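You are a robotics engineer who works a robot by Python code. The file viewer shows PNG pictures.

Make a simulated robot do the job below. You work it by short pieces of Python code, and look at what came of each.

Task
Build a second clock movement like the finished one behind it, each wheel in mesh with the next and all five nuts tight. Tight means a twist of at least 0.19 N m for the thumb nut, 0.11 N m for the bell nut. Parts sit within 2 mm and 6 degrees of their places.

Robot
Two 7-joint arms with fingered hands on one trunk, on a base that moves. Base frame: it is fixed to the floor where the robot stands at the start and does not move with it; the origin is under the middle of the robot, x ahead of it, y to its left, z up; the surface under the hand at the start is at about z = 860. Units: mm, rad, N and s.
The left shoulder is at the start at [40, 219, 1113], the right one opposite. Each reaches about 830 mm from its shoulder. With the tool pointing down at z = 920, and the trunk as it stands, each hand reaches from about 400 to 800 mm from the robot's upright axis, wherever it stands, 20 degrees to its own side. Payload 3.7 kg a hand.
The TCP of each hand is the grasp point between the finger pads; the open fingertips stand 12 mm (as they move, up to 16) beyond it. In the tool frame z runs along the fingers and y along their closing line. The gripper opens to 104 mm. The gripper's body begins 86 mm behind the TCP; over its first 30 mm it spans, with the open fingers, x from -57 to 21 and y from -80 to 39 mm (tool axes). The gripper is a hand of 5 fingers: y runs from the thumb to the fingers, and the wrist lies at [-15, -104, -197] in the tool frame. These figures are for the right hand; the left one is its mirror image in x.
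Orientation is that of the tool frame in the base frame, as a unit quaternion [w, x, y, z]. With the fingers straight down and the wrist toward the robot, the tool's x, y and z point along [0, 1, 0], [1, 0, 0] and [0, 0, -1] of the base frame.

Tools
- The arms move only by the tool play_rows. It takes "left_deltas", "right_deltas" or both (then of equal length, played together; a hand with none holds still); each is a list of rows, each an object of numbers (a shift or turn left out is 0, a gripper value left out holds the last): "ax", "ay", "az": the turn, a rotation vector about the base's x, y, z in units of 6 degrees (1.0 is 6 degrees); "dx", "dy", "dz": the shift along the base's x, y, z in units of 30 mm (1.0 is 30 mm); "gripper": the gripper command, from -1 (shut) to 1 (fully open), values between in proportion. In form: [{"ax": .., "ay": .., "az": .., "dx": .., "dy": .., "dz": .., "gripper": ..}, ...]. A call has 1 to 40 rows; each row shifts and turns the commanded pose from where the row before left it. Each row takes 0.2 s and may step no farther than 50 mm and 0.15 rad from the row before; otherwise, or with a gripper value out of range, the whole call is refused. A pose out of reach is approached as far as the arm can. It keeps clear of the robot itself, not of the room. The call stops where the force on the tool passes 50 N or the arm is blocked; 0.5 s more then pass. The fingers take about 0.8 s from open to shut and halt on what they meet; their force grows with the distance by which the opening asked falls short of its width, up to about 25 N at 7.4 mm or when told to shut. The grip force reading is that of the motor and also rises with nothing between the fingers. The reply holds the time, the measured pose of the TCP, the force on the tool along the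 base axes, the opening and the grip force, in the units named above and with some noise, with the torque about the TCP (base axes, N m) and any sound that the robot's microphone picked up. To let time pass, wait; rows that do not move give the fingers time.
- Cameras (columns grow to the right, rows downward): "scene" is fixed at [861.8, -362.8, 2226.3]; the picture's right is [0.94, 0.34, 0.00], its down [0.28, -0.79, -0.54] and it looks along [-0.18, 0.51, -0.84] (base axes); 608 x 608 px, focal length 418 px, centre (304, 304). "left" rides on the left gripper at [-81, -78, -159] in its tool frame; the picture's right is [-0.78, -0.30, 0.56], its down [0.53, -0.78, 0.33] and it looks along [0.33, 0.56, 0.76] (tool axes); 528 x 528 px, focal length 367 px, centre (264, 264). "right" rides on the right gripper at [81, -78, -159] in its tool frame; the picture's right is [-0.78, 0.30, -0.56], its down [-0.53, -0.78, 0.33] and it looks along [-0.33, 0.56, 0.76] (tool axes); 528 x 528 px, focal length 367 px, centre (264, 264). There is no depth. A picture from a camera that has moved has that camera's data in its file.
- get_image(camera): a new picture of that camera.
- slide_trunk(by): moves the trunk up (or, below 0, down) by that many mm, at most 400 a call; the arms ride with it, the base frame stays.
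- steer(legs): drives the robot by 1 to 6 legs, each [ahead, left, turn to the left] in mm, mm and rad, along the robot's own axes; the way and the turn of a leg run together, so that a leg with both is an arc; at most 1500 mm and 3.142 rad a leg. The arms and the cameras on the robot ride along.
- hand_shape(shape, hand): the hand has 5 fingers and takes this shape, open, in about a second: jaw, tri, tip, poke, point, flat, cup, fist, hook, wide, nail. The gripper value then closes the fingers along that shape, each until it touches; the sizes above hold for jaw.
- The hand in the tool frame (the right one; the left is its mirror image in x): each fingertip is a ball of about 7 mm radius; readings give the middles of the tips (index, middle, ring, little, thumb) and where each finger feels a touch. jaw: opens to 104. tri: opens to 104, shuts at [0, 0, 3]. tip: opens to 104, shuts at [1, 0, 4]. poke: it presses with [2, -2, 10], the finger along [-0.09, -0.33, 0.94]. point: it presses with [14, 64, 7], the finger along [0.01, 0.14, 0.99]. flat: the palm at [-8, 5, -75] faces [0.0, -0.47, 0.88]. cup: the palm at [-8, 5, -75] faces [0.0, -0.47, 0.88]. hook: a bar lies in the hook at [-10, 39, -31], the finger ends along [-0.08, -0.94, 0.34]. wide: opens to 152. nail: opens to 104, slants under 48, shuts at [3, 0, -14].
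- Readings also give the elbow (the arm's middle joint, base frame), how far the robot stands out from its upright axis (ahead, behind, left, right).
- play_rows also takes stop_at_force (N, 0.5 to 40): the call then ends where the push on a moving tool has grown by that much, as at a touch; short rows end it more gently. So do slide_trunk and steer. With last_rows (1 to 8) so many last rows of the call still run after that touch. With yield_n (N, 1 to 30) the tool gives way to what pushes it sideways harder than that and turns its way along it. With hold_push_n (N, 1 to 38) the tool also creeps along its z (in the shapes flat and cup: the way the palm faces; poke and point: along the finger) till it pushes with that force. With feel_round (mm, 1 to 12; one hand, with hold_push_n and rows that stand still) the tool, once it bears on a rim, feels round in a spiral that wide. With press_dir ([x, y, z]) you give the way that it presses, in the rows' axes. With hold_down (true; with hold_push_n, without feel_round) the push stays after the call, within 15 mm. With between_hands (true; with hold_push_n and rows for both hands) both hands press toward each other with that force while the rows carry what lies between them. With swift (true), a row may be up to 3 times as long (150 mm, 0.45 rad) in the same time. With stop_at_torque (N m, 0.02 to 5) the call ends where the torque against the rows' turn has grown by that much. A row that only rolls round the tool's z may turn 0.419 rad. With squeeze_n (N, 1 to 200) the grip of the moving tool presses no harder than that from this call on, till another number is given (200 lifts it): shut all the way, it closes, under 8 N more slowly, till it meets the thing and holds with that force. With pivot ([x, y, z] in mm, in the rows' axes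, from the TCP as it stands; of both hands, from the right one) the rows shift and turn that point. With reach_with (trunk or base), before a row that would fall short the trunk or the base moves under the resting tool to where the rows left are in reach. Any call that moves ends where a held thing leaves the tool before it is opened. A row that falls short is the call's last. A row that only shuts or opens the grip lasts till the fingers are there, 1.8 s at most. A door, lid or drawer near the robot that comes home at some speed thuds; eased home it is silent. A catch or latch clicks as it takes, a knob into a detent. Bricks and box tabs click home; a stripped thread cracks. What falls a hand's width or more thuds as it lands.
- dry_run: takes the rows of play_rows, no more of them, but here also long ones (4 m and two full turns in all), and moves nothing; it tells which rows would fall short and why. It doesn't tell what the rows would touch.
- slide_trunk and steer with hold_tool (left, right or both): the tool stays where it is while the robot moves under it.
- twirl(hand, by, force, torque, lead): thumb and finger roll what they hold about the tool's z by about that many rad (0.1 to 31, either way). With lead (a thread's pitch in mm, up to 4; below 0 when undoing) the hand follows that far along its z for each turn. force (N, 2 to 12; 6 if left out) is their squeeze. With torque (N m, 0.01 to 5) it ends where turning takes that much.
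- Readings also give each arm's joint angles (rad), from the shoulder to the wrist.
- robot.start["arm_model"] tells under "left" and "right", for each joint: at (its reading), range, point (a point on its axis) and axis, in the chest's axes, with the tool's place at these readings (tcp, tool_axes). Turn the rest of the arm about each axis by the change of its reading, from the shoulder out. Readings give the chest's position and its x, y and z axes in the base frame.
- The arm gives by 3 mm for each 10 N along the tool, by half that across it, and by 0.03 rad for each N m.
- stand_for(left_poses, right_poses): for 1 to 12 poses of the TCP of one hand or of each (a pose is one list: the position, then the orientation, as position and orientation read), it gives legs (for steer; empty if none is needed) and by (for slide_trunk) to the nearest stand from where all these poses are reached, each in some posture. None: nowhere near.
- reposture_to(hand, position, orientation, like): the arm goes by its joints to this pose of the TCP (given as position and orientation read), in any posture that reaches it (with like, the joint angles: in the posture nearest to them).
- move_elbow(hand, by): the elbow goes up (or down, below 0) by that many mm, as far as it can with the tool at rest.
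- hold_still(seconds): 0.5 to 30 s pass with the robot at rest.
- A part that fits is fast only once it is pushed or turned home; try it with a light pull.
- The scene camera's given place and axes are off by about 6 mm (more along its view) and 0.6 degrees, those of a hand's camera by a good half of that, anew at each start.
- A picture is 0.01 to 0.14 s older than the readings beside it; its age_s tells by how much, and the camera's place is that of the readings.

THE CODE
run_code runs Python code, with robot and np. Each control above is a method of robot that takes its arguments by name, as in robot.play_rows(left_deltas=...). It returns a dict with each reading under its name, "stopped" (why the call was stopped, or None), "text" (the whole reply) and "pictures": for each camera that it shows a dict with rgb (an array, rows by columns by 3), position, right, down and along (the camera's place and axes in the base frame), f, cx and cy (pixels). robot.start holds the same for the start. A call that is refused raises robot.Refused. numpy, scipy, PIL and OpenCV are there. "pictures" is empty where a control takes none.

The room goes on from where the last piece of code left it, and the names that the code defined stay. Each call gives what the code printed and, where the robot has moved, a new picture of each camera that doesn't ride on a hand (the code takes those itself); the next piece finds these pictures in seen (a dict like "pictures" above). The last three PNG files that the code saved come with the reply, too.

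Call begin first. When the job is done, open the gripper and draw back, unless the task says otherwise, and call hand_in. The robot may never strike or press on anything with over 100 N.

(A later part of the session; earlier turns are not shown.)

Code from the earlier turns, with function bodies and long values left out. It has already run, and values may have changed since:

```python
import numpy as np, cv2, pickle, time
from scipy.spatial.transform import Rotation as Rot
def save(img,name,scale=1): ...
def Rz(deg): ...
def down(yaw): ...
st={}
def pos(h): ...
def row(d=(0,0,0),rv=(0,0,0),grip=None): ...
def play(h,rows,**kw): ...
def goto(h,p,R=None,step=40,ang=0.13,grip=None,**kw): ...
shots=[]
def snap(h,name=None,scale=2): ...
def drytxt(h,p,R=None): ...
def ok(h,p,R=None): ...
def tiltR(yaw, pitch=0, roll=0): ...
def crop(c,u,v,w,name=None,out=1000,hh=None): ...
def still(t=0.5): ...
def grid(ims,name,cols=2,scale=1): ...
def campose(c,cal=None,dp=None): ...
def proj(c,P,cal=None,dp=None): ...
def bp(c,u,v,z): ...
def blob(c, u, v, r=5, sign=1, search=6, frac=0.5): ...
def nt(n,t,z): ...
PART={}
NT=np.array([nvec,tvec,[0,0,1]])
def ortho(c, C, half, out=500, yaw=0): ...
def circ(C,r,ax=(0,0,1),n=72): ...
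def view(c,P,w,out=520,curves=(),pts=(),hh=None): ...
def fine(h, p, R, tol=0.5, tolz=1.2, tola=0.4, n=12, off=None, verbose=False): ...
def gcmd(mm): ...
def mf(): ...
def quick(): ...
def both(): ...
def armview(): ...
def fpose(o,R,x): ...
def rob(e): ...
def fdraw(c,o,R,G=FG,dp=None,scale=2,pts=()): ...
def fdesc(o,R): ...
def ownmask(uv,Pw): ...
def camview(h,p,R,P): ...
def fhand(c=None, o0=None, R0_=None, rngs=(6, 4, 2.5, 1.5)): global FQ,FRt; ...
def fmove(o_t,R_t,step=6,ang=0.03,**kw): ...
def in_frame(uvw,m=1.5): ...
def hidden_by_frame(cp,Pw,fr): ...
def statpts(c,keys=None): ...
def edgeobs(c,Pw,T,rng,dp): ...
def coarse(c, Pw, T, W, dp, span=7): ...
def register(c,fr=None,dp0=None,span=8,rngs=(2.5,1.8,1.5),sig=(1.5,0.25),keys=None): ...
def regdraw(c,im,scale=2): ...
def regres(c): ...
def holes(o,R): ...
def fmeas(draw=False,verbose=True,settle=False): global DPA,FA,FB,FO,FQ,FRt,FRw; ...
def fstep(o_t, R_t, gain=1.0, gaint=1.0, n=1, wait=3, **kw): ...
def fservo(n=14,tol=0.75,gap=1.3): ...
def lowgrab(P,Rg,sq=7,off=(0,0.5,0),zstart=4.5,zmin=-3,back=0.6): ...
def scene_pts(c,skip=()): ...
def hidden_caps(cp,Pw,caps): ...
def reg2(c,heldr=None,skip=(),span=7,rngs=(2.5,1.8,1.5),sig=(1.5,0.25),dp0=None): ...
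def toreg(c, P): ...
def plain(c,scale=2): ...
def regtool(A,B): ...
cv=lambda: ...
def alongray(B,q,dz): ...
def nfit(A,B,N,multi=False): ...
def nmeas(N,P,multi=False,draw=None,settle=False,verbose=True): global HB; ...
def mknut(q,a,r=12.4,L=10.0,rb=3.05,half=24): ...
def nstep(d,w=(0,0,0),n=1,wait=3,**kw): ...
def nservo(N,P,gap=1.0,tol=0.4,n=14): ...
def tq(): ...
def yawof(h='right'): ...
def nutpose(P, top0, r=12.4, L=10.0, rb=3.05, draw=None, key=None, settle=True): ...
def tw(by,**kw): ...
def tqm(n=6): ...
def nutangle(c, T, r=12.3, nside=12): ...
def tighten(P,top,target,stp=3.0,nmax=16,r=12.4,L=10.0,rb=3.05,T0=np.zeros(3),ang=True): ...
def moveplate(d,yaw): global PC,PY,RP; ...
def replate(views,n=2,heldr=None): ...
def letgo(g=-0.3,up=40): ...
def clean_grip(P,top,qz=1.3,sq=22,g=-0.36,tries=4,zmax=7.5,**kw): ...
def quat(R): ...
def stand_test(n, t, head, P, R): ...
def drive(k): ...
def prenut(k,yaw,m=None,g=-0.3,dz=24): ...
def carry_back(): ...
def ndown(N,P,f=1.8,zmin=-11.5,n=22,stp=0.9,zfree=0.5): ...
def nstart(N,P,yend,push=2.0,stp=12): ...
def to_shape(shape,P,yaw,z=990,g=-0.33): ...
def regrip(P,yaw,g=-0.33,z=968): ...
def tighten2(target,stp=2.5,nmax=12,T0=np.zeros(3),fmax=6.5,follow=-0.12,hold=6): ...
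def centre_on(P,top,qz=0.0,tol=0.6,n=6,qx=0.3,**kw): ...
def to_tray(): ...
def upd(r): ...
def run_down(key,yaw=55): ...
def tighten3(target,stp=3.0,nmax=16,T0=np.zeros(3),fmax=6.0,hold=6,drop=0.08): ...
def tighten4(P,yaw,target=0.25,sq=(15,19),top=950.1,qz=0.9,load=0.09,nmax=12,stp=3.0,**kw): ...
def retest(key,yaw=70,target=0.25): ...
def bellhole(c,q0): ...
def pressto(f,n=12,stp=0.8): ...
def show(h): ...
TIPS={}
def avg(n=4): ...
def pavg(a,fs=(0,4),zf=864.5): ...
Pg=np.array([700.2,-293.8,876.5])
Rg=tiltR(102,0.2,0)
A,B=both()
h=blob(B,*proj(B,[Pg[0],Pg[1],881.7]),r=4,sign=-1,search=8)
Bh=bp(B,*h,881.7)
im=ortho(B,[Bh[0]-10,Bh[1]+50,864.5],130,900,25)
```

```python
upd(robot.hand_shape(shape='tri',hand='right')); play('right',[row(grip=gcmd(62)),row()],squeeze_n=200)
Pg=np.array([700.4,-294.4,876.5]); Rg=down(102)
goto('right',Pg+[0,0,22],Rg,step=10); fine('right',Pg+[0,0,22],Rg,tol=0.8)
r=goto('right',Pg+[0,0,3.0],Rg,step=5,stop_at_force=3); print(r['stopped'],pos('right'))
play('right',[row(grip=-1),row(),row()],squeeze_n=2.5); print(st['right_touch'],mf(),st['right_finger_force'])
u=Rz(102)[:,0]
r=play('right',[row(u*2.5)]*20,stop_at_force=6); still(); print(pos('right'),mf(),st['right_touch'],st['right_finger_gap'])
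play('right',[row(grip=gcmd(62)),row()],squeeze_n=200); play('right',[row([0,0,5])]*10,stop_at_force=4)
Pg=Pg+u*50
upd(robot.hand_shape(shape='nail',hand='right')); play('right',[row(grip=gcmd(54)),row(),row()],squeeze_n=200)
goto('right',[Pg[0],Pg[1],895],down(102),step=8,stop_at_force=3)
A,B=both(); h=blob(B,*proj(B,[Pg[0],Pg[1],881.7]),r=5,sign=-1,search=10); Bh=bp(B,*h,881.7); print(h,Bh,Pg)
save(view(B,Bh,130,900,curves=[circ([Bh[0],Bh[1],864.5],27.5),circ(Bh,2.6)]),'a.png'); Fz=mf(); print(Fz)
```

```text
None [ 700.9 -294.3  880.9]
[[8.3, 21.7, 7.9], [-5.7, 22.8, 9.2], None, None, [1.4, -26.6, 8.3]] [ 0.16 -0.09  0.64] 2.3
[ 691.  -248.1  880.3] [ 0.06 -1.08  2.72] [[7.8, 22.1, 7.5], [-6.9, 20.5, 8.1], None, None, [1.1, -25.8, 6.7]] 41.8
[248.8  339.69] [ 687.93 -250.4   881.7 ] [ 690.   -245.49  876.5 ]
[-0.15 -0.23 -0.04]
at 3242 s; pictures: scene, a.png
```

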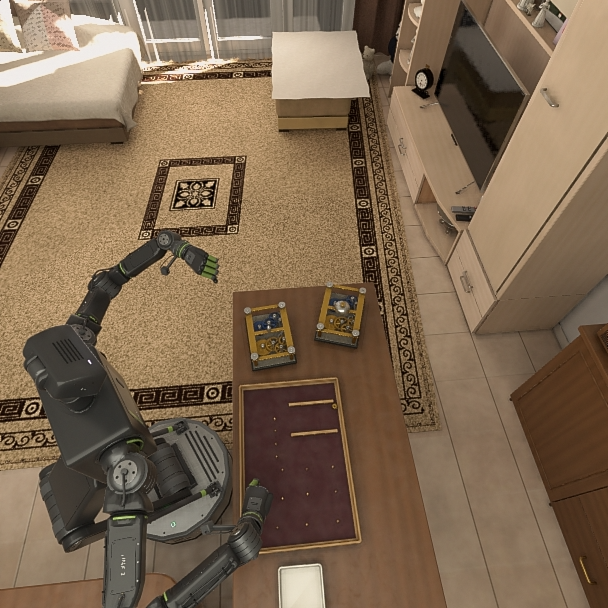

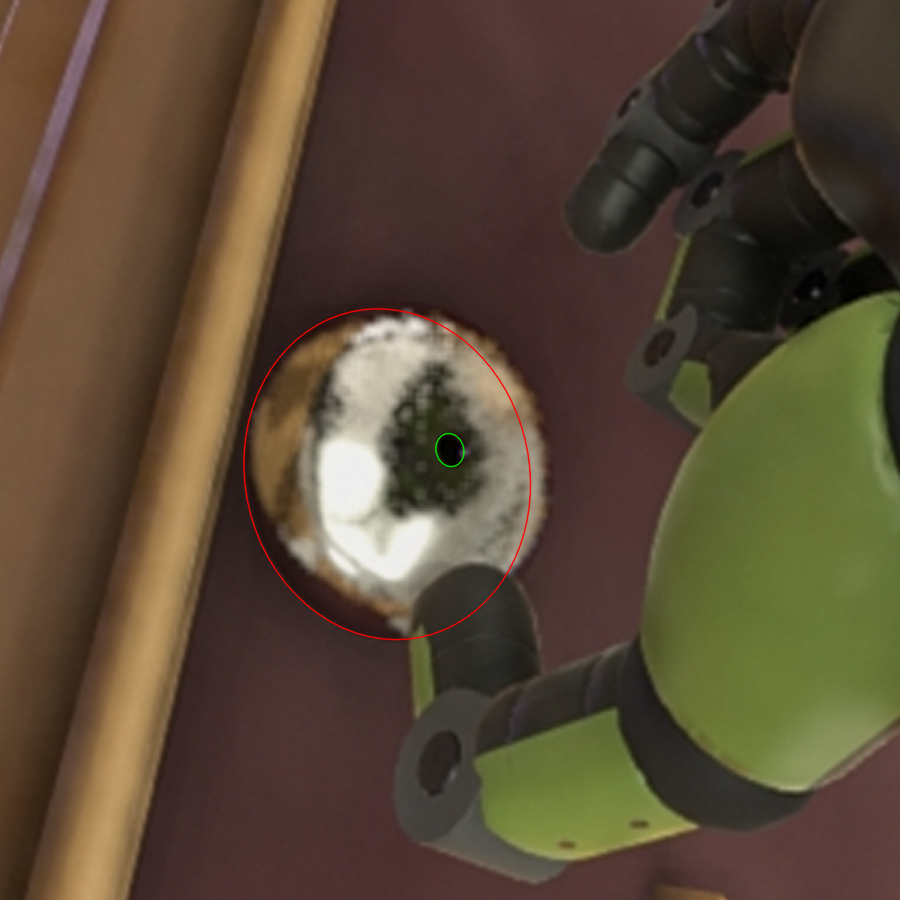

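```python
Rg=down(102); Pg=np.array([Bh[0],Bh[1],864.5]); pg=Pg-Rg@[0.4,-0.6,0]
goto('right',pg+[0,0,18],Rg,step=6,stop_at_force=3); fine('right',pg+[0,0,16],Rg,tol=0.6); 
r=goto('right',pg+[0,0,4],Rg,step=4,stop_at_force=2.5); still(); print(pos('right')-pg,mf())
for i in range(14):
    e=(pg-pos('right'))[:2]
    play('right',[row([*(0.4*e),-0.8]),row(),row(),row()]); F=mf()-Fz
    print(pos('right')-pg,F,st['right_touch'])
    if F[2]>5: break
pavg(avg(3)); c=snap('right'); save(view(c,Bh,130,900,curves=[circ([Bh[0],Bh[1],864.5],27.5),circ(Bh,2.6)]),'a.png')
```

```text
[-0.7  -0.87  4.9 ] [-0.13  0.19 -0.33]
[-0.2  -1.57  4.4 ] [0.23 0.22 0.09] [[7.8, 22.1, 7.5], [-6.9, 20.5, 8.1], None, None, [1.1, -25.8, 6.7]]
[-0.4  -0.77  3.7 ] [-0.06  0.41  0.28] [[7.8, 22.1, 7.5], [-6.9, 20.5, 8.1], None, None, [1.1, -25.8, 6.7]]
[-0.1  -1.07  2.1 ] [0.24 0.11 0.05] [[7.8, 22.1, 7.5], [-6.9, 20.5, 8.1], None, None, [1.1, -25.8, 6.7]]
[-0.3  -0.57  1.8 ] [0.05 0.43 0.33] [[7.8, 22.1, 7.5], [-6.9, 20.5, 8.1], None, None, [1.1, -25.8, 6.7]]
[ 0.4  -0.07  0.2 ] [ 0.3   0.18 -0.15] [[7.8, 22.1, 7.5], [-6.9, 20.5, 8.1], None, None, [1.1, -25.8, 6.7]]
[0.4  0.03 0.  ] [-0.18  0.36  0.01] [[7.8, 22.1, 7.5], [-6.9, 20.5, 8.1], None, None, [1.1, -25.8, 6.7]]
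[-0.6  -0.07 -1.8 ] [-0.05  0.03  1.18] [[2.8, 33.5, -1.3], None, None, None, [-3.5, -30.3, -1.6]]
[-0.9   0.23 -2.2 ] [0.7  0.04 4.02] [[3.3, 31.5, -1.7], None, None, None, [-3.2, -31.6, -1.6]]
[-0.6   0.33 -1.7 ] [-0.82  0.48  7.07] [[4.0, 32.0, -1.7], None, None, None, [-2.6, -31.8, -0.8]]
tcp [-0.43  0.6  -1.7 ] F [-1.63 -0.67  7.67] gap/gf [54.1   0.13]
   f0 tip [  0.2   33.93 -10.37] h 8.7 touch [ 3.8  32.83 -0.9 ] h -0.8 ang 68 d 10.2
   f4 tip [  0.  -34.4  -9.9] h 8.2 touch [ -3.3  -31.07  -0.87] h -0.8 ang 63 d 10.2
at 3261 s; pictures: scene, a.png
```

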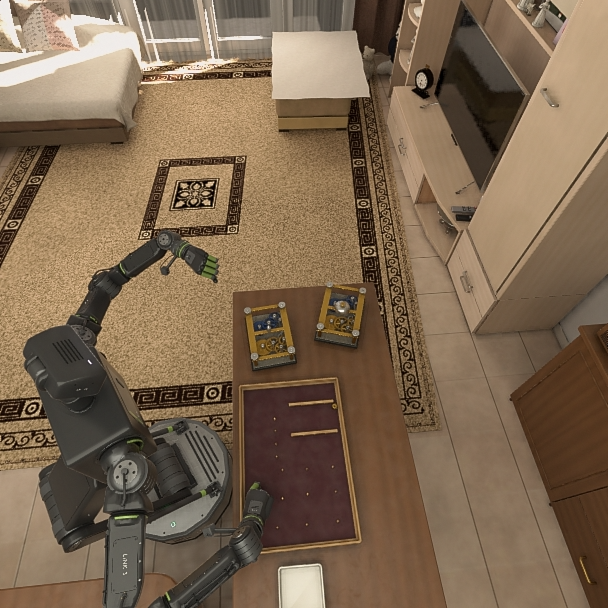

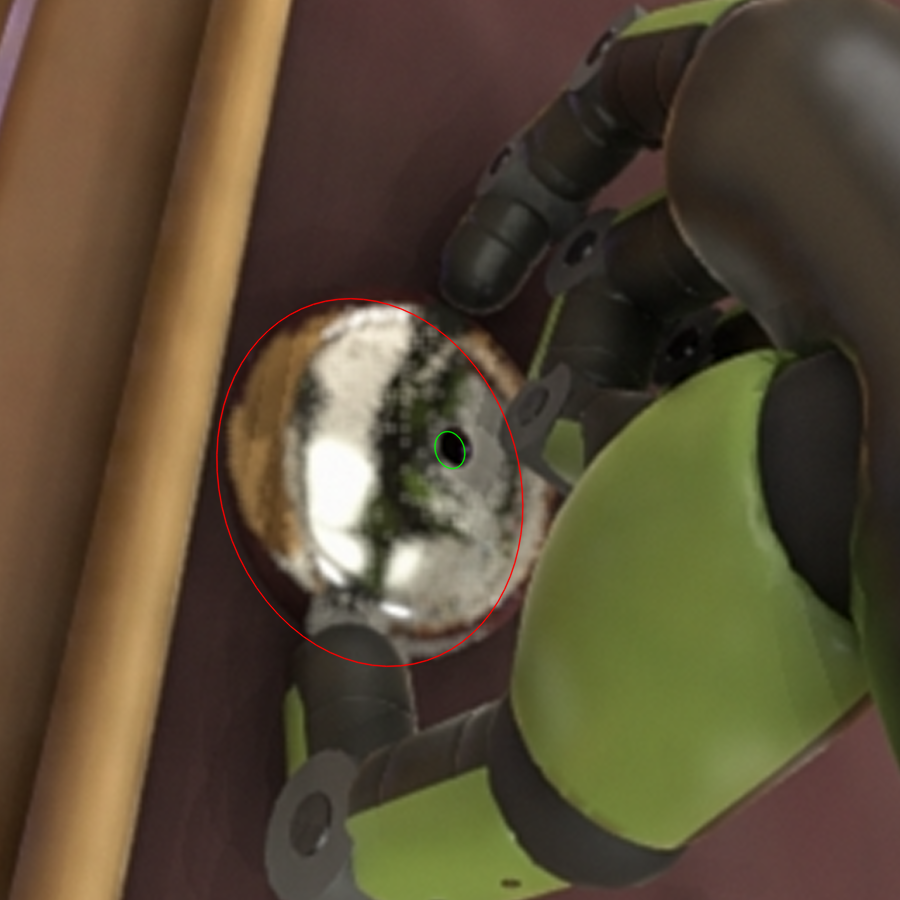

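```python
play('right',[row([0,0,-0.8],grip=gcmd(50)),row([0,0,-0.8]),row([0,0,-0.5]),row(),row(),row()],squeeze_n=200); pavg(avg(2))
play('right',[row([0,0,-0.6],grip=gcmd(46.5)),row([0,0,-0.6]),row(),row(),row()],squeeze_n=200); pavg(avg(2))
c=snap('right'); save(view(c,Bh,130,900,curves=[circ([Bh[0],Bh[1],864.5],27.5),circ(Bh,2.6)]),'a.png')
```

```text
tcp [ 2.67  0.9  -3.2 ] F [ 0.26 -1.04  8.16] gap/gf [52.2  8. ]
   f0 tip [  1.3  30.9 -10.6] h 7.5 touch [ 1.35 25.85 -7.  ] h 3.9 ang 36 d 6.2
   f4 tip [ -0.5 -32.1 -12.1] h 8.8 touch [ -1.   -26.9   -7.65] h 4.3 ang 40 d 6.9
tcp [ 1.57  1.6  -4.2 ] F [ 0.6  -0.64  8.32] gap/gf [50.6  14.05]
   f0 tip [  1.   30.2 -11.4] h 7.3 touch [-1.25 27.7  -7.25] h 3.2 ang 51 d 5.3
   f4 tip [  0.9 -31.8 -13.3] h 9.0 touch [  2.1  -26.9   -8.05] h 3.7 ang 46 d 7.3
at 3267 s; pictures: scene, a.png
```

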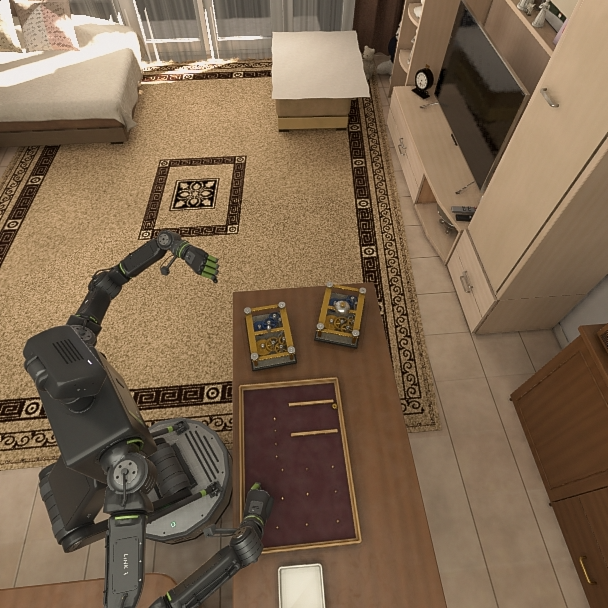

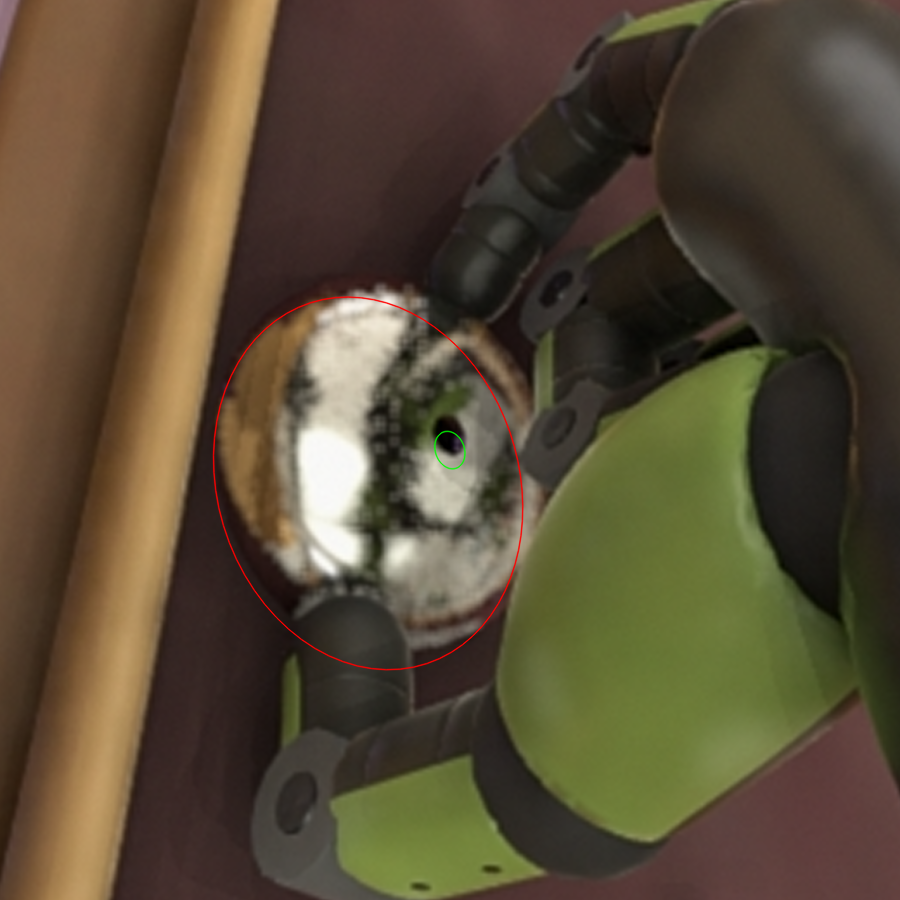

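```python
for i in range(7):
    play('right',[row([0,0,0.8]),row(),row(),row()]); a=avg(2); pavg(a)
c=snap('right'); save(view(c,Bh,130,900,curves=[circ([Bh[0],Bh[1],864.5],27.5),circ(Bh,2.6)]),'a.png')
```

```text
tcp [ 1.47  1.2  -4.1 ] F [1.8  0.91 6.13] gap/gf [50.6 14.6]
   f0 tip [  0.9  30.9 -12.2] h 8.3 touch [-0.85 27.75 -7.75] h 3.8 ang 51 d 5.7
   f4 tip [  0.2 -31.3 -12.7] h 8.4 touch [  2.6  -25.95  -7.65] h 3.4 ang 40 d 7.7
tcp [ 1.12 -0.3  -2.5 ] F [1.5  0.34 4.17] gap/gf [50.7  14.35]
   f0 tip [  0.9  30.9 -12.2] h 9.8 touch [-1.85 27.4  -6.95] h 4.6 ang 50 d 6.9
   f4 tip [  0.2 -31.3 -12.7] h 10.1 touch [  3.   -26.45  -8.6 ] h 6.0 ang 36 d 6.9
tcp [-0.33  0.05 -3.3 ] F [1.73 0.35 3.67] gap/gf [50.7 14.8]
   f0 tip [  0.9  30.9 -12.2] h 9.0 touch [-2.05 27.   -7.15] h 3.9 ang 46 d 7.0
   f4 tip [  0.2 -31.3 -12.7] h 9.3 touch [  2.9  -27.05  -8.45] h 5.1 ang 40 d 6.6
tcp [-0.53  0.1  -3.2 ] F [1.42 0.18 2.31] gap/gf [50.7  14.45]
   f0 tip [  0.9  30.9 -12.2] h 9.1 touch [-2.15 27.35 -7.45] h 4.4 ang 46 d 6.7
   f4 tip [  0.2 -31.3 -12.7] h 9.4 touch [  3.05 -27.3   -8.75] h 5.4 ang 38 d 6.3
tcp [ 1.07 -0.3  -3.  ] F [0.02 0.37 0.01] gap/gf [50.7 14.9]
   f0 tip [  0.9  30.9 -12.2] h 9.3 touch [-1.85 27.1  -7.9 ] h 5.0 ang 43 d 6.4
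   f4 tip [  0.8 -31.  -11.7] h 8.6 touch [  2.6  -25.95  -8.85] h 5.7 ang 28 d 6.1
tcp [ 0.77 -0.1  -2.  ] F [0.44 0.51 0.59] gap/gf [50.7  14.65]
   f0 tip [  0.8  30.  -11.9] h 10.0 touch [-1.9  26.55 -8.35] h 6.5 ang 39 d 5.6
   f4 tip [  0.8 -31.  -11.7] h 9.6 touch [  2.7 -27.1  -7.2] h 5.1 ang 46 d 6.3
tcp [ 0.57  1.   -0.4 ] F [-0.15  0.07 -0.28] gap/gf [50.7  15.35]
   f0 tip [  0.8  30.  -11.9] h 11.6 touch [-2.   26.05 -7.35] h 7.1 ang 44 d 6.6
   f4 tip [  0.8 -31.  -11.7] h 11.2 touch [  3.75 -26.85  -5.6 ] h 5.1 ang 50 d 7.9
at 3280 s; pictures: scene, a.png
```

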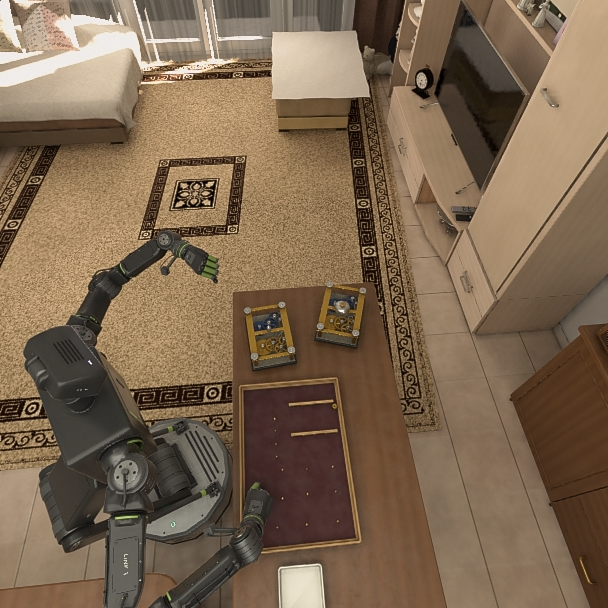

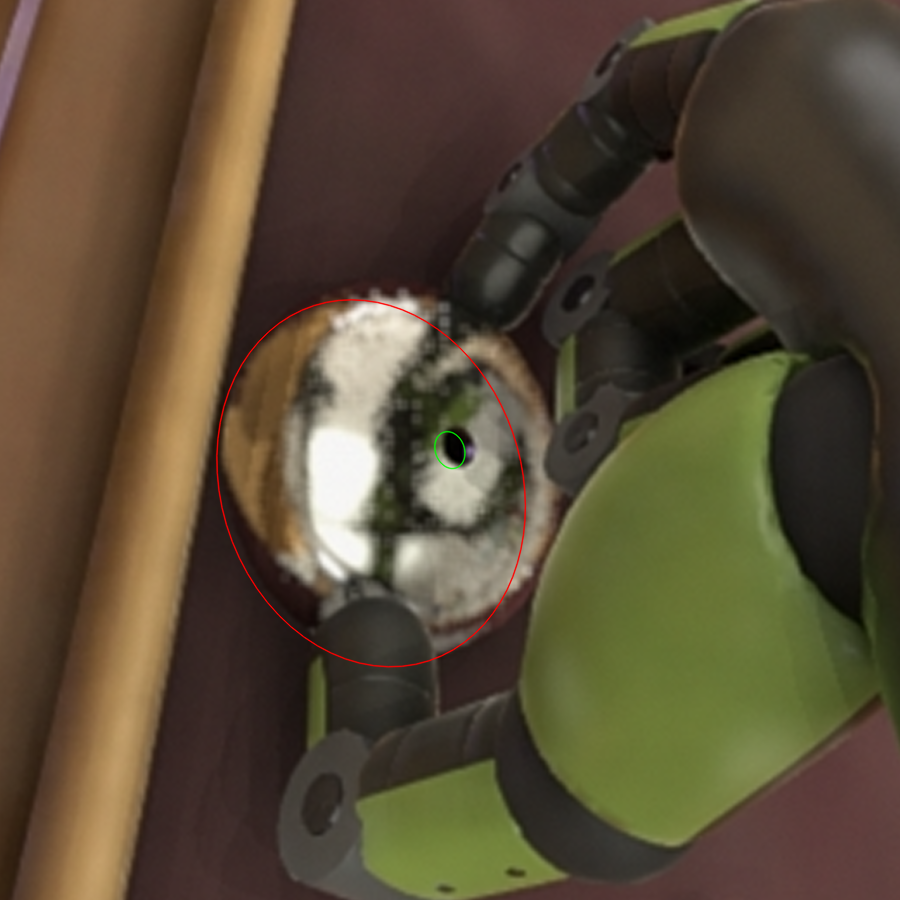

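```python
c0=snap('right'); h0=blob(c0,*proj(c0,Bh+[0,0,2]),r=5,sign=-1,search=8); print(h0)
play('right',[row([0,0,1])]*4+[row()]*2)
for i in range(5):
    still(6); c=snap('right'); h=blob(c,*h0,r=5,sign=-1,search=8); print(h,pos('right')-pg,mf()-Fz,st['right_finger_gap'],st['right_finger_force'],st['right_touch'],[st['right_fingertips'][j] for j in (0,4)])
grid([crop(c0,*h0,120,out=700),crop(c,*h0,120,out=700)],'a.png')
```

```text
[283.97 319.89]
[284.07 320.  ] [1.   0.53 3.6 ] [ 0.09  0.15 -0.54] 50.7 14.4 [[-1.8, 25.8, -7.6], None, None, None, [2.9, -27.6, -6.4]] [[0.8, 30.0, -11.9], [0.8, -31.0, -11.7]]
[284.06 320.01] [1.   0.53 3.6 ] [ 0.06  0.14 -0.33] 50.7 15.0 [[-2.1, 26.1, -7.0], None, None, None, [2.6, -26.7, -6.0]] [[0.8, 30.0, -11.9], [0.8, -31.0, -11.7]]
[282.07 320.23] [1.   0.53 3.6 ] [ 0.16  0.29 -0.43] 50.7 14.9 [[-2.0, 25.8, -6.8], None, None, None, [-0.3, -25.7, -4.9]] [[0.8, 30.0, -11.9], [1.3, -30.7, -12.7]]
[282.07 320.23] [1.   0.53 3.6 ] [ 0.    0.19 -0.56] 50.7 15.0 [[-2.0, 25.6, -6.7], None, None, None, [-1.3, -26.3, -5.6]] [[0.8, 30.0, -11.9], [1.3, -30.7, -12.7]]
[282.07 320.23] [1.   0.53 3.6 ] [ 0.13  0.31 -0.57] 50.7 15.1 [[-1.3, 26.3, -7.1], None, None, None, [-0.8, -25.8, -4.8]] [[0.8, 30.0, -11.9], [1.3, -30.7, -12.7]]
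at 3311 s; pictures: scene, a.png
```

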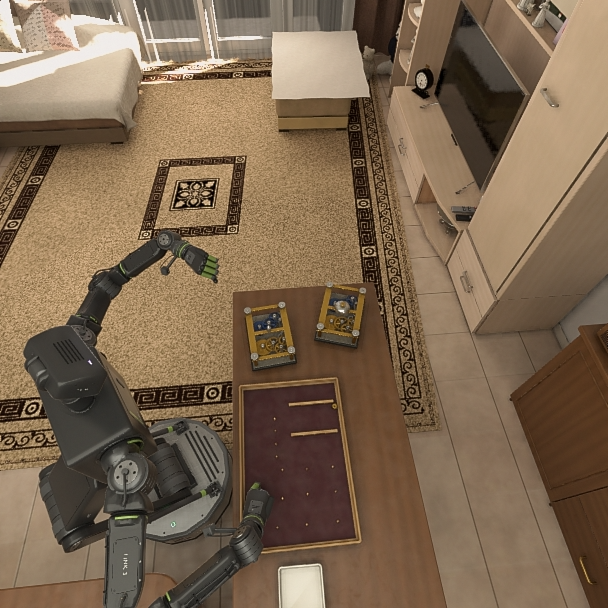

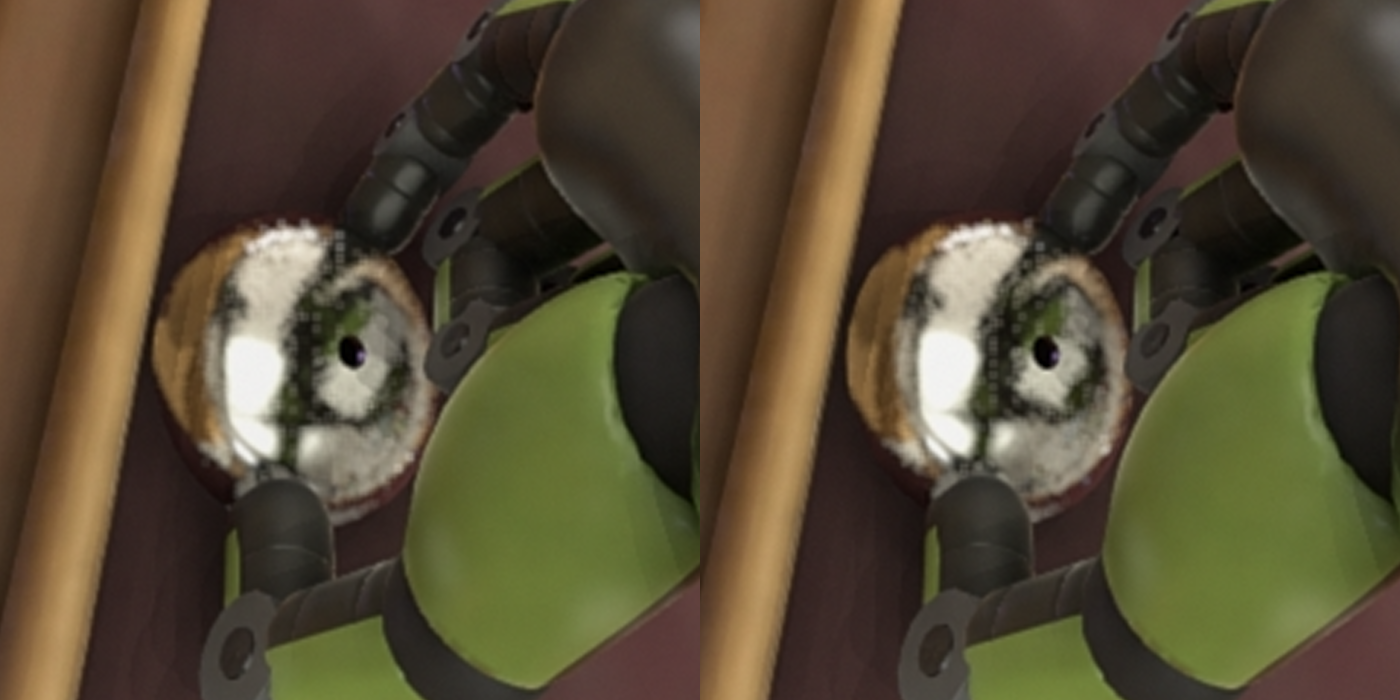

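```python
def bstate(tag=''):
    global h0
    c=snap('right'); h=blob(c,*h0,r=5,sign=-1,search=8); h0=h; print(tag,h,pos('right'),mf()-Fz,st['right_finger_gap'],st['right_finger_force'],[st['right_touch'][j] for j in (0,4)],[st['right_fingertips'][j] for j in (0,4)]); return c
h0=h
u=Rz(102)[:,0]; v=Rz(12)[:,0]
for i in range(3):
    play('right',[row(u*8),row(u*8),row(-u*8),row(-u*8),row(v*6),row(-v*6),row([0,0,5]),row([0,0,-5]),row(),row(),row()]); bstate('moved')
    still(15); c=bstate('waited')
grid([crop(c0,*h0,120,out=700),crop(c,*h0,120,out=700)],'a.png')
```

```text
moved [282.73 320.78] [ 690.  -251.1  867.9] [ 0.16  0.38 -0.58] 50.7 14.5 [[-3.4, 26.1, -7.0], [0.0, -26.1, -5.2]] [[0.8, 30.0, -11.9], [-0.3, -30.3, -12.5]]
waited [280.62 321.02] [ 690.  -251.1  867.9] [ 0.19  0.19 -0.47] 52.0 18.0 [[-3.3, 26.6, -8.0], [-1.7, -25.9, -3.9]] [[0.8, 30.0, -11.9], [2.0, -31.0, -12.8]]
moved [280.69 320.98] [ 688.  -249.4  868.4] [-0.03  0.22 -0.42] 52.0 18.2 [[-3.3, 26.0, -8.0], [-0.6, -26.1, -4.5]] [[0.8, 30.0, -11.9], [2.0, -31.0, -12.8]]
waited [281.07 320.28] [ 688.1 -249.3  868.4] [ 0.17  0.27 -0.52] 51.0 15.5 [[-1.9, 25.7, -7.0], [-0.6, -26.2, -5.6]] [[0.8, 30.0, -11.9], [0.6, -30.7, -11.8]]
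moved [280.68 319.85] [ 689.1 -250.2  867.4] [ 0.21  0.36 -0.53] 51.0 15.8 [[-1.4, 26.8, -7.0], [2.4, -26.2, -5.1]] [[1.7, 29.8, -11.2], [0.6, -30.7, -11.8]]
waited [280.01 319.24] [ 689.2 -250.2  867.3] [ 0.15  0.31 -0.6 ] 51.0 15.1 [[-2.0, 26.2, -7.4], [-0.1, -25.7, -5.2]] [[1.7, 29.8, -11.2], [1.1, -31.1, -11.9]]
at 3363 s; pictures: scene, a.png
```

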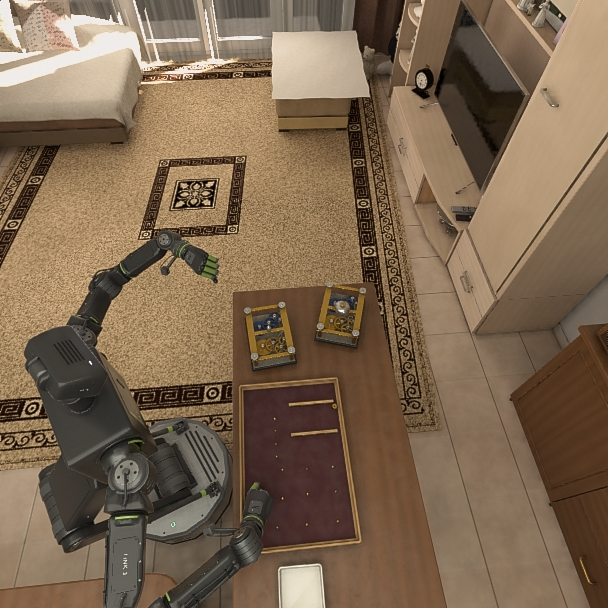

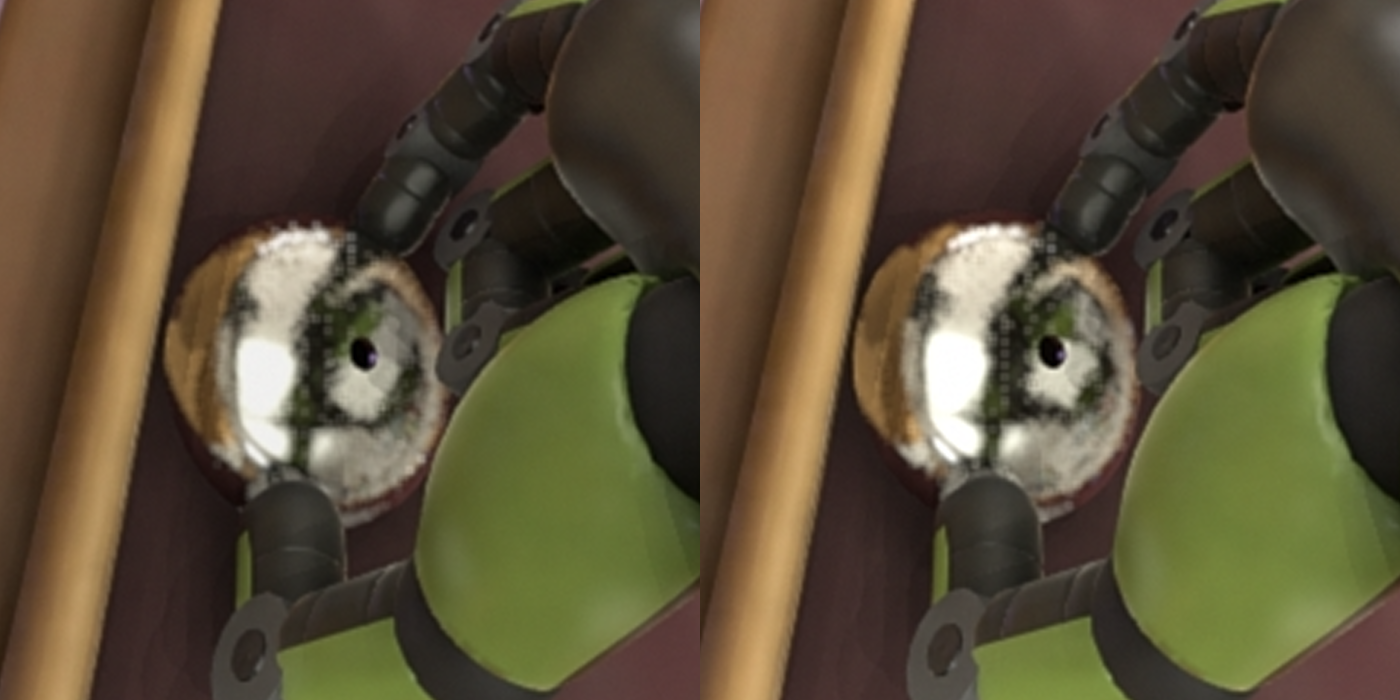

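```python
cs=[c for c in shots[-30:] if c['hand']=='right']
print([(c['id'],np.round(c['tp'],0).tolist()) for c in cs])
c1=[c for c in cs if c['tp'][2]>930][-1]; c2=cs[-1]; sc=dict(seen['scene']); sc['hand']='scene'
grid([ortho(c1,nt(680,-250,872),130,800,25),ortho(c2,nt(680,-250,872),130,800,25)],'a.png')
print({k:v for k,v in PART.items()}); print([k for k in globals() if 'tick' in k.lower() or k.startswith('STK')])
```

```text
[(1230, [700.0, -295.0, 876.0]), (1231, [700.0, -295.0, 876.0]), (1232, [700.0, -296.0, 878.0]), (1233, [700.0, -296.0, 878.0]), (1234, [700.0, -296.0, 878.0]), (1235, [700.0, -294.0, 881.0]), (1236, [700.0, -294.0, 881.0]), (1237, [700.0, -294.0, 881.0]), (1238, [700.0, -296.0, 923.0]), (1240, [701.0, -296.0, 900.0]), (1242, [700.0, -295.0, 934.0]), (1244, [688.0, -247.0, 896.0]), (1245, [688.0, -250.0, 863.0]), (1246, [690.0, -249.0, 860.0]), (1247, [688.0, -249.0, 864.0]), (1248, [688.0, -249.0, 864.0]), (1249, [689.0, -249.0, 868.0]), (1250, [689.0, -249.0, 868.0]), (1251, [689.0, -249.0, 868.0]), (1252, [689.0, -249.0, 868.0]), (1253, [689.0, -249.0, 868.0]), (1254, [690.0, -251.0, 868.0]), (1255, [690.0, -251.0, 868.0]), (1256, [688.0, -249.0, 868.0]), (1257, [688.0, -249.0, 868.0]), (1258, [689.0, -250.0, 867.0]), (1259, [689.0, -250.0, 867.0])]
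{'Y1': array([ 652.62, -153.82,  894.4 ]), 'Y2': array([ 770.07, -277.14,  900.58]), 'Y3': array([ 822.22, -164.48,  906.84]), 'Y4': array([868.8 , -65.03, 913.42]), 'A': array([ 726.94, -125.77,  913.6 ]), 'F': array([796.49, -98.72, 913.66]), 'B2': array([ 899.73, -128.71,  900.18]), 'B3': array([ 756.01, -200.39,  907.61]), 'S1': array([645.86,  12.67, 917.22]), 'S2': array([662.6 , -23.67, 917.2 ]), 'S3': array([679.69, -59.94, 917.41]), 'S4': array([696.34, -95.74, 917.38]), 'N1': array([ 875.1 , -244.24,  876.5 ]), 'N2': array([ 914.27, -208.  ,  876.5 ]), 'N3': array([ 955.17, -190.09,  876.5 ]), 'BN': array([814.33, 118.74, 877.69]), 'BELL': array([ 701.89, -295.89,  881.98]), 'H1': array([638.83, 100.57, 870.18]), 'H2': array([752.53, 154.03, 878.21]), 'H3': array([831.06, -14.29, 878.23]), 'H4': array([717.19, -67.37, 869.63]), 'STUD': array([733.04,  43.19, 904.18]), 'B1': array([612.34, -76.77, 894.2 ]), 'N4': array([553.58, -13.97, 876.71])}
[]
at 3363 s; pictures: a.png
```

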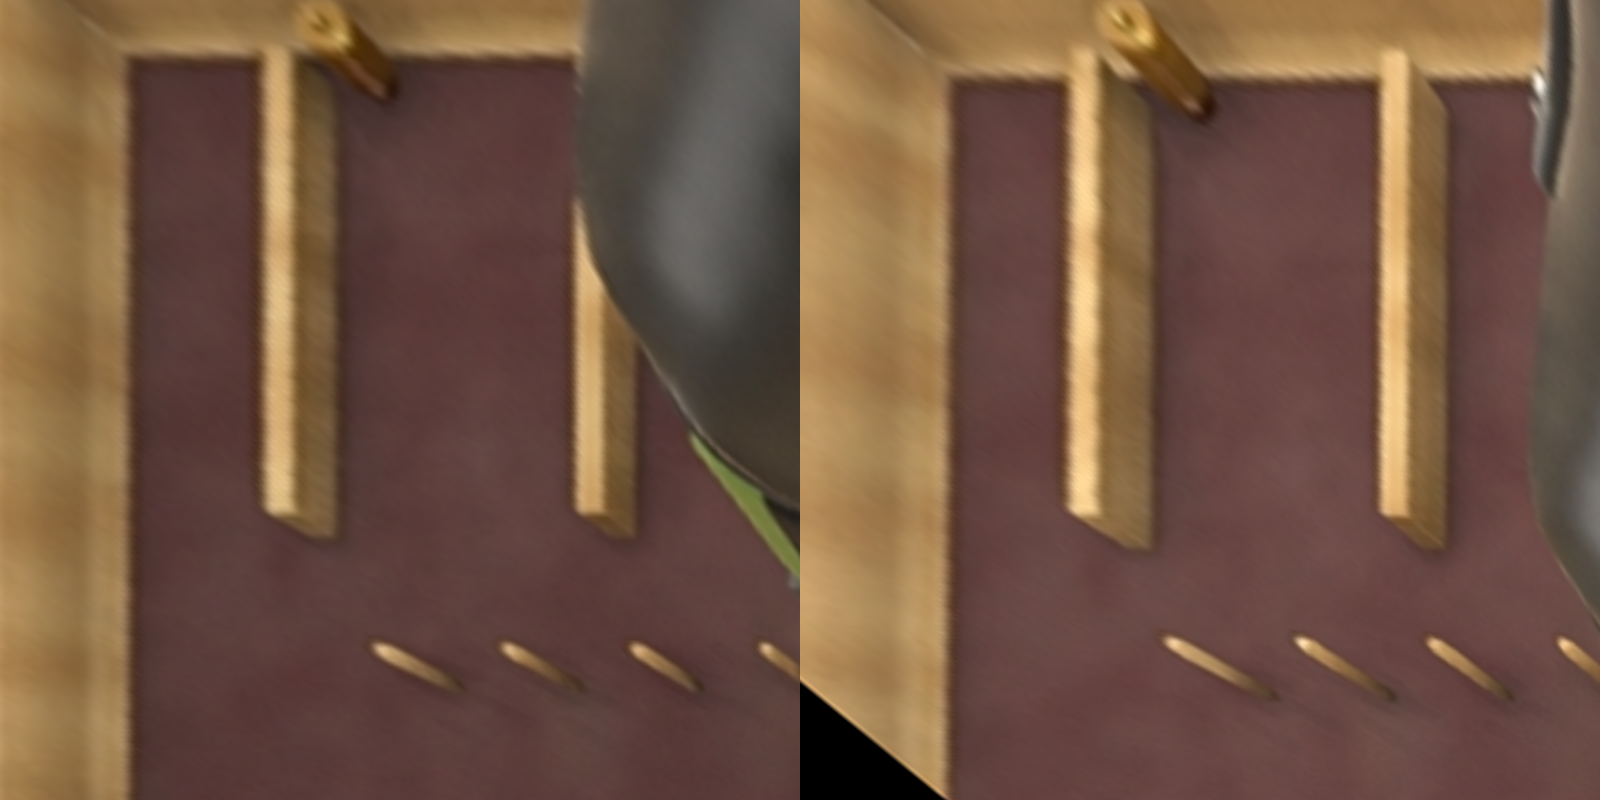

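```python
STK=nt(685,-312.4,872); Rs=down(112)
for y in (115,112,108,102): print(y,drytxt('right',STK+[0,0,30],down(y))[:150], drytxt('right',STK+[0,0,-5],down(y))[:50])
assert ok('right',STK+[0,0,30],Rs)
play('right',[row([0,0,4])]*8); goto('right',[STK[0],STK[1],900],Rs,step=12,ang=0.03); goto('right',[STK[0],STK[1],884],Rs,step=4,stop_at_force=3); still()
c=bstate('over stick'); A,B=quick()
hq=bellhole(B,np.array([0,0,-21.]))[1] if False else None
save(plain(B),'a.png'); save(ortho(B,STK,70,900,25),'b.png')
```

```text
115 every row is in reach every row is in reach
112 every row is in reach every row is in reach
108 every row is in reach every row is in reach
102 every row is in reach every row is in reach
goto off [-1.25  2.34 -2.2 ] 0.5730566599755429
over stick [279.61 319.21] [752.4   6.1 883.8] [ 0.02  0.61 -0.48] 51.0 15.0 [[-2.4, 25.7, -6.0], [0.3, -26.1, -4.4]] [[0.5, 29.7, -11.0], [1.1, -30.1, -13.4]]
at 3373 s; pictures: scene, a.png, b.png
```

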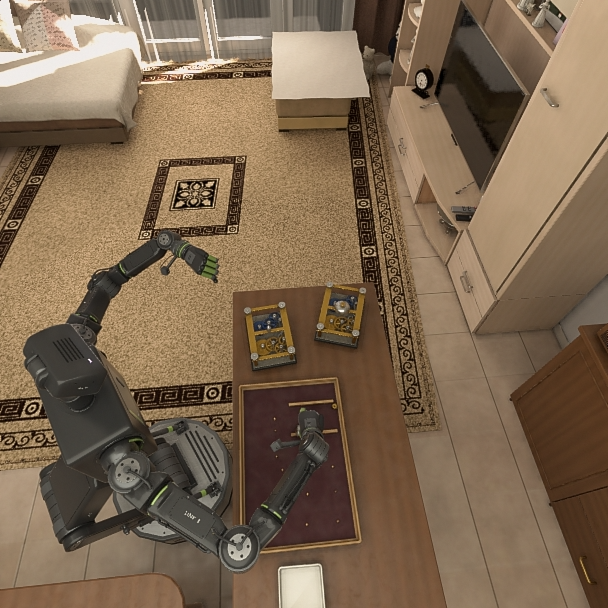

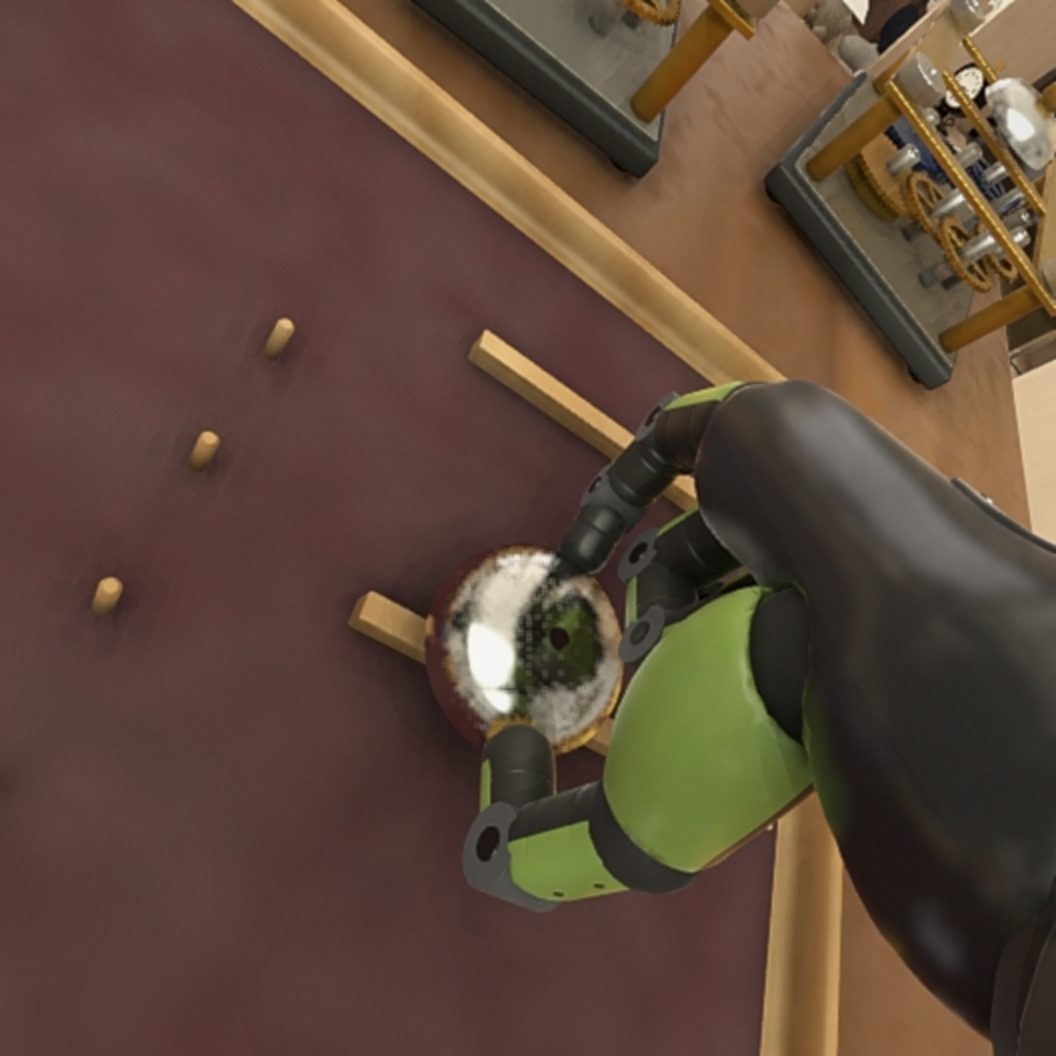

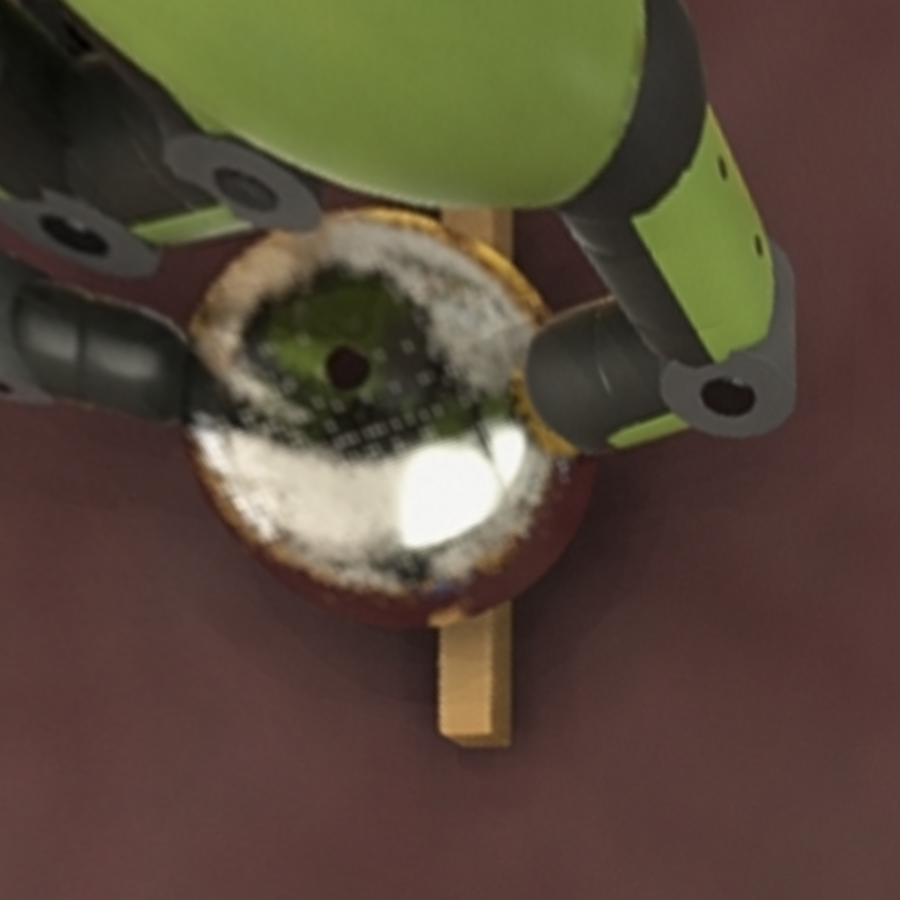

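```python
STK=nt(685,-314.4,872); Fb=mf()
fine('right',STK*[1,1,0]+[0,0,874],Rs,tol=0.5); still()
for i in range(14):
    e=(STK-pos('right'))[:2]
    play('right',[row([*(0.4*e),-0.8]),row(),row(),row()]); F=mf()-Fb
    print(NT@pos('right'),F,st['right_finger_gap'])
    if F[2]>1.6: break
c=bstate('down'); A,B=quick(); save(ortho(B,STK,70,900,25),'b.png')
```

```text
[ 685.08 -314.49  872.7 ] [0.55 0.43 2.51] 51.0
down [280.87 319.61] [753.8   4.5 872.7] [0.57 1.04 2.03] 51.0 15.4 [[-2.5, 26.1, -6.9], [0.1, -25.8, -4.7]] [[0.5, 29.7, -11.0], [1.1, -30.1, -13.4]]
at 3383 s; pictures: scene, b.png
```

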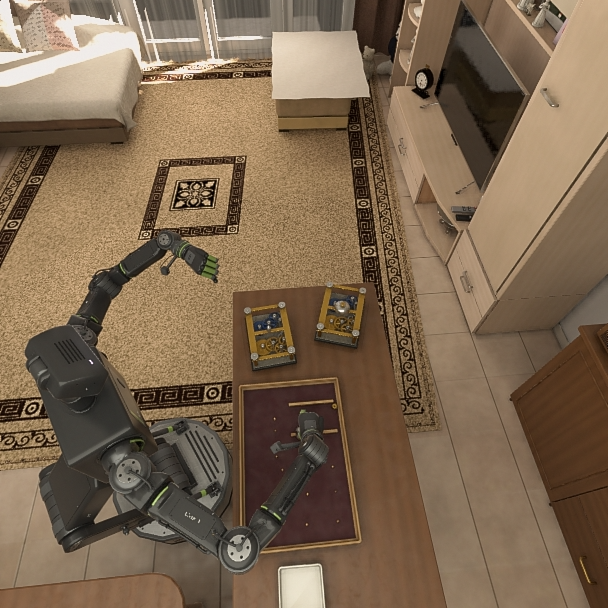

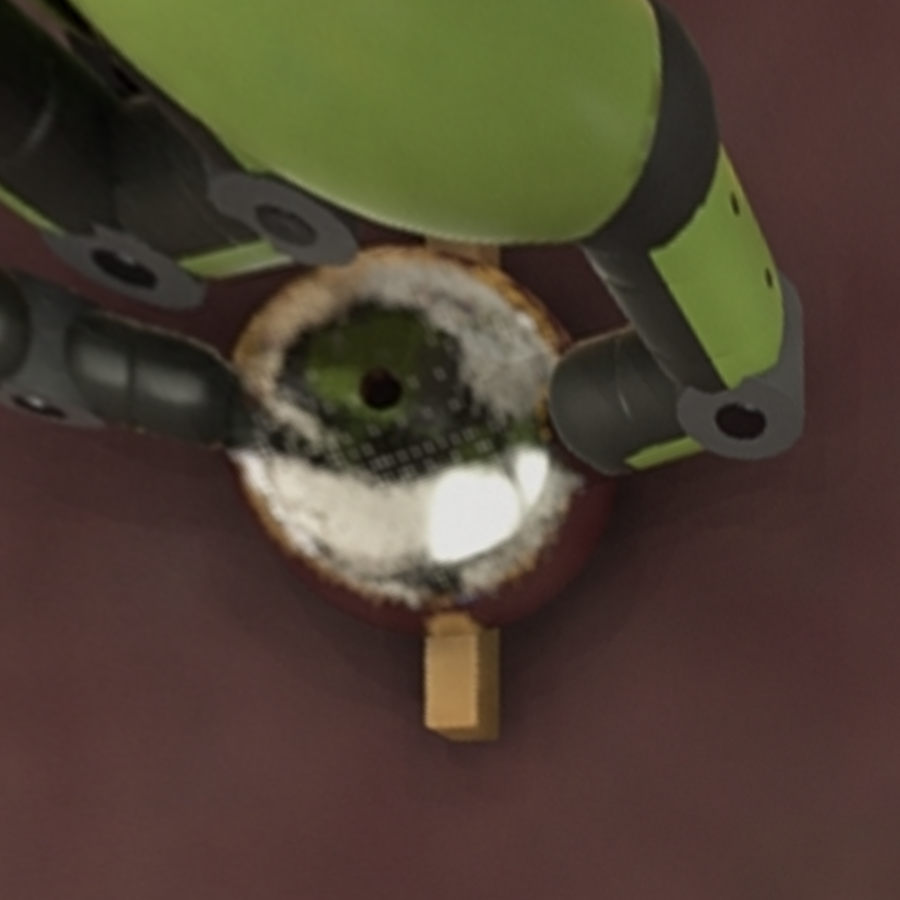

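```python
play('right',[row([0,0,-0.8]),row(),row(),row()]); print(NT@pos('right'),mf()-Fb)
c=bstate('down'); A,B=quick(); cp=campose(B)[0]; print('cam',NT@cp)
for z in (890,891.5,893): print('hole',NT@bp(B,*h0,z))
im=ortho(B,nt(650,-314.4,874),16,800,25); save(im,'b.png')
g=np.asarray(im,float)[330:480].mean(0); print(np.round(g[::20,0]))
```

```text
[ 684.72 -314.55  872.5 ] [0.45 0.36 4.6 ]
down [281.51 320.19] [753.5   4.3 872.5] [0.47 0.97 4.12] 50.7 14.3 [[-2.7, 26.4, -7.5], [0.0, -25.8, -5.2]] [[1.2, 30.4, -11.4], [1.2, -31.2, -13.0]]
cam [ 599.05 -390.1  1030.29]
hole [ 683.57 -313.81  890.  ]
hole [ 682.67 -314.62  891.5 ]
hole [ 681.76 -315.44  893.  ]
[ 82.  80.  79.  77.  76.  74.  74.  72.  70.  69.  65.  63.  62.  59.  57.  54.  72. 180. 188. 185. 184. 183. 182. 183. 181. 184. 167. 113. 100.  92.  89.
  53.  50.  52.  54.  56.  59.  62.  64.  65.]
at 3384 s; pictures: scene, b.png
```

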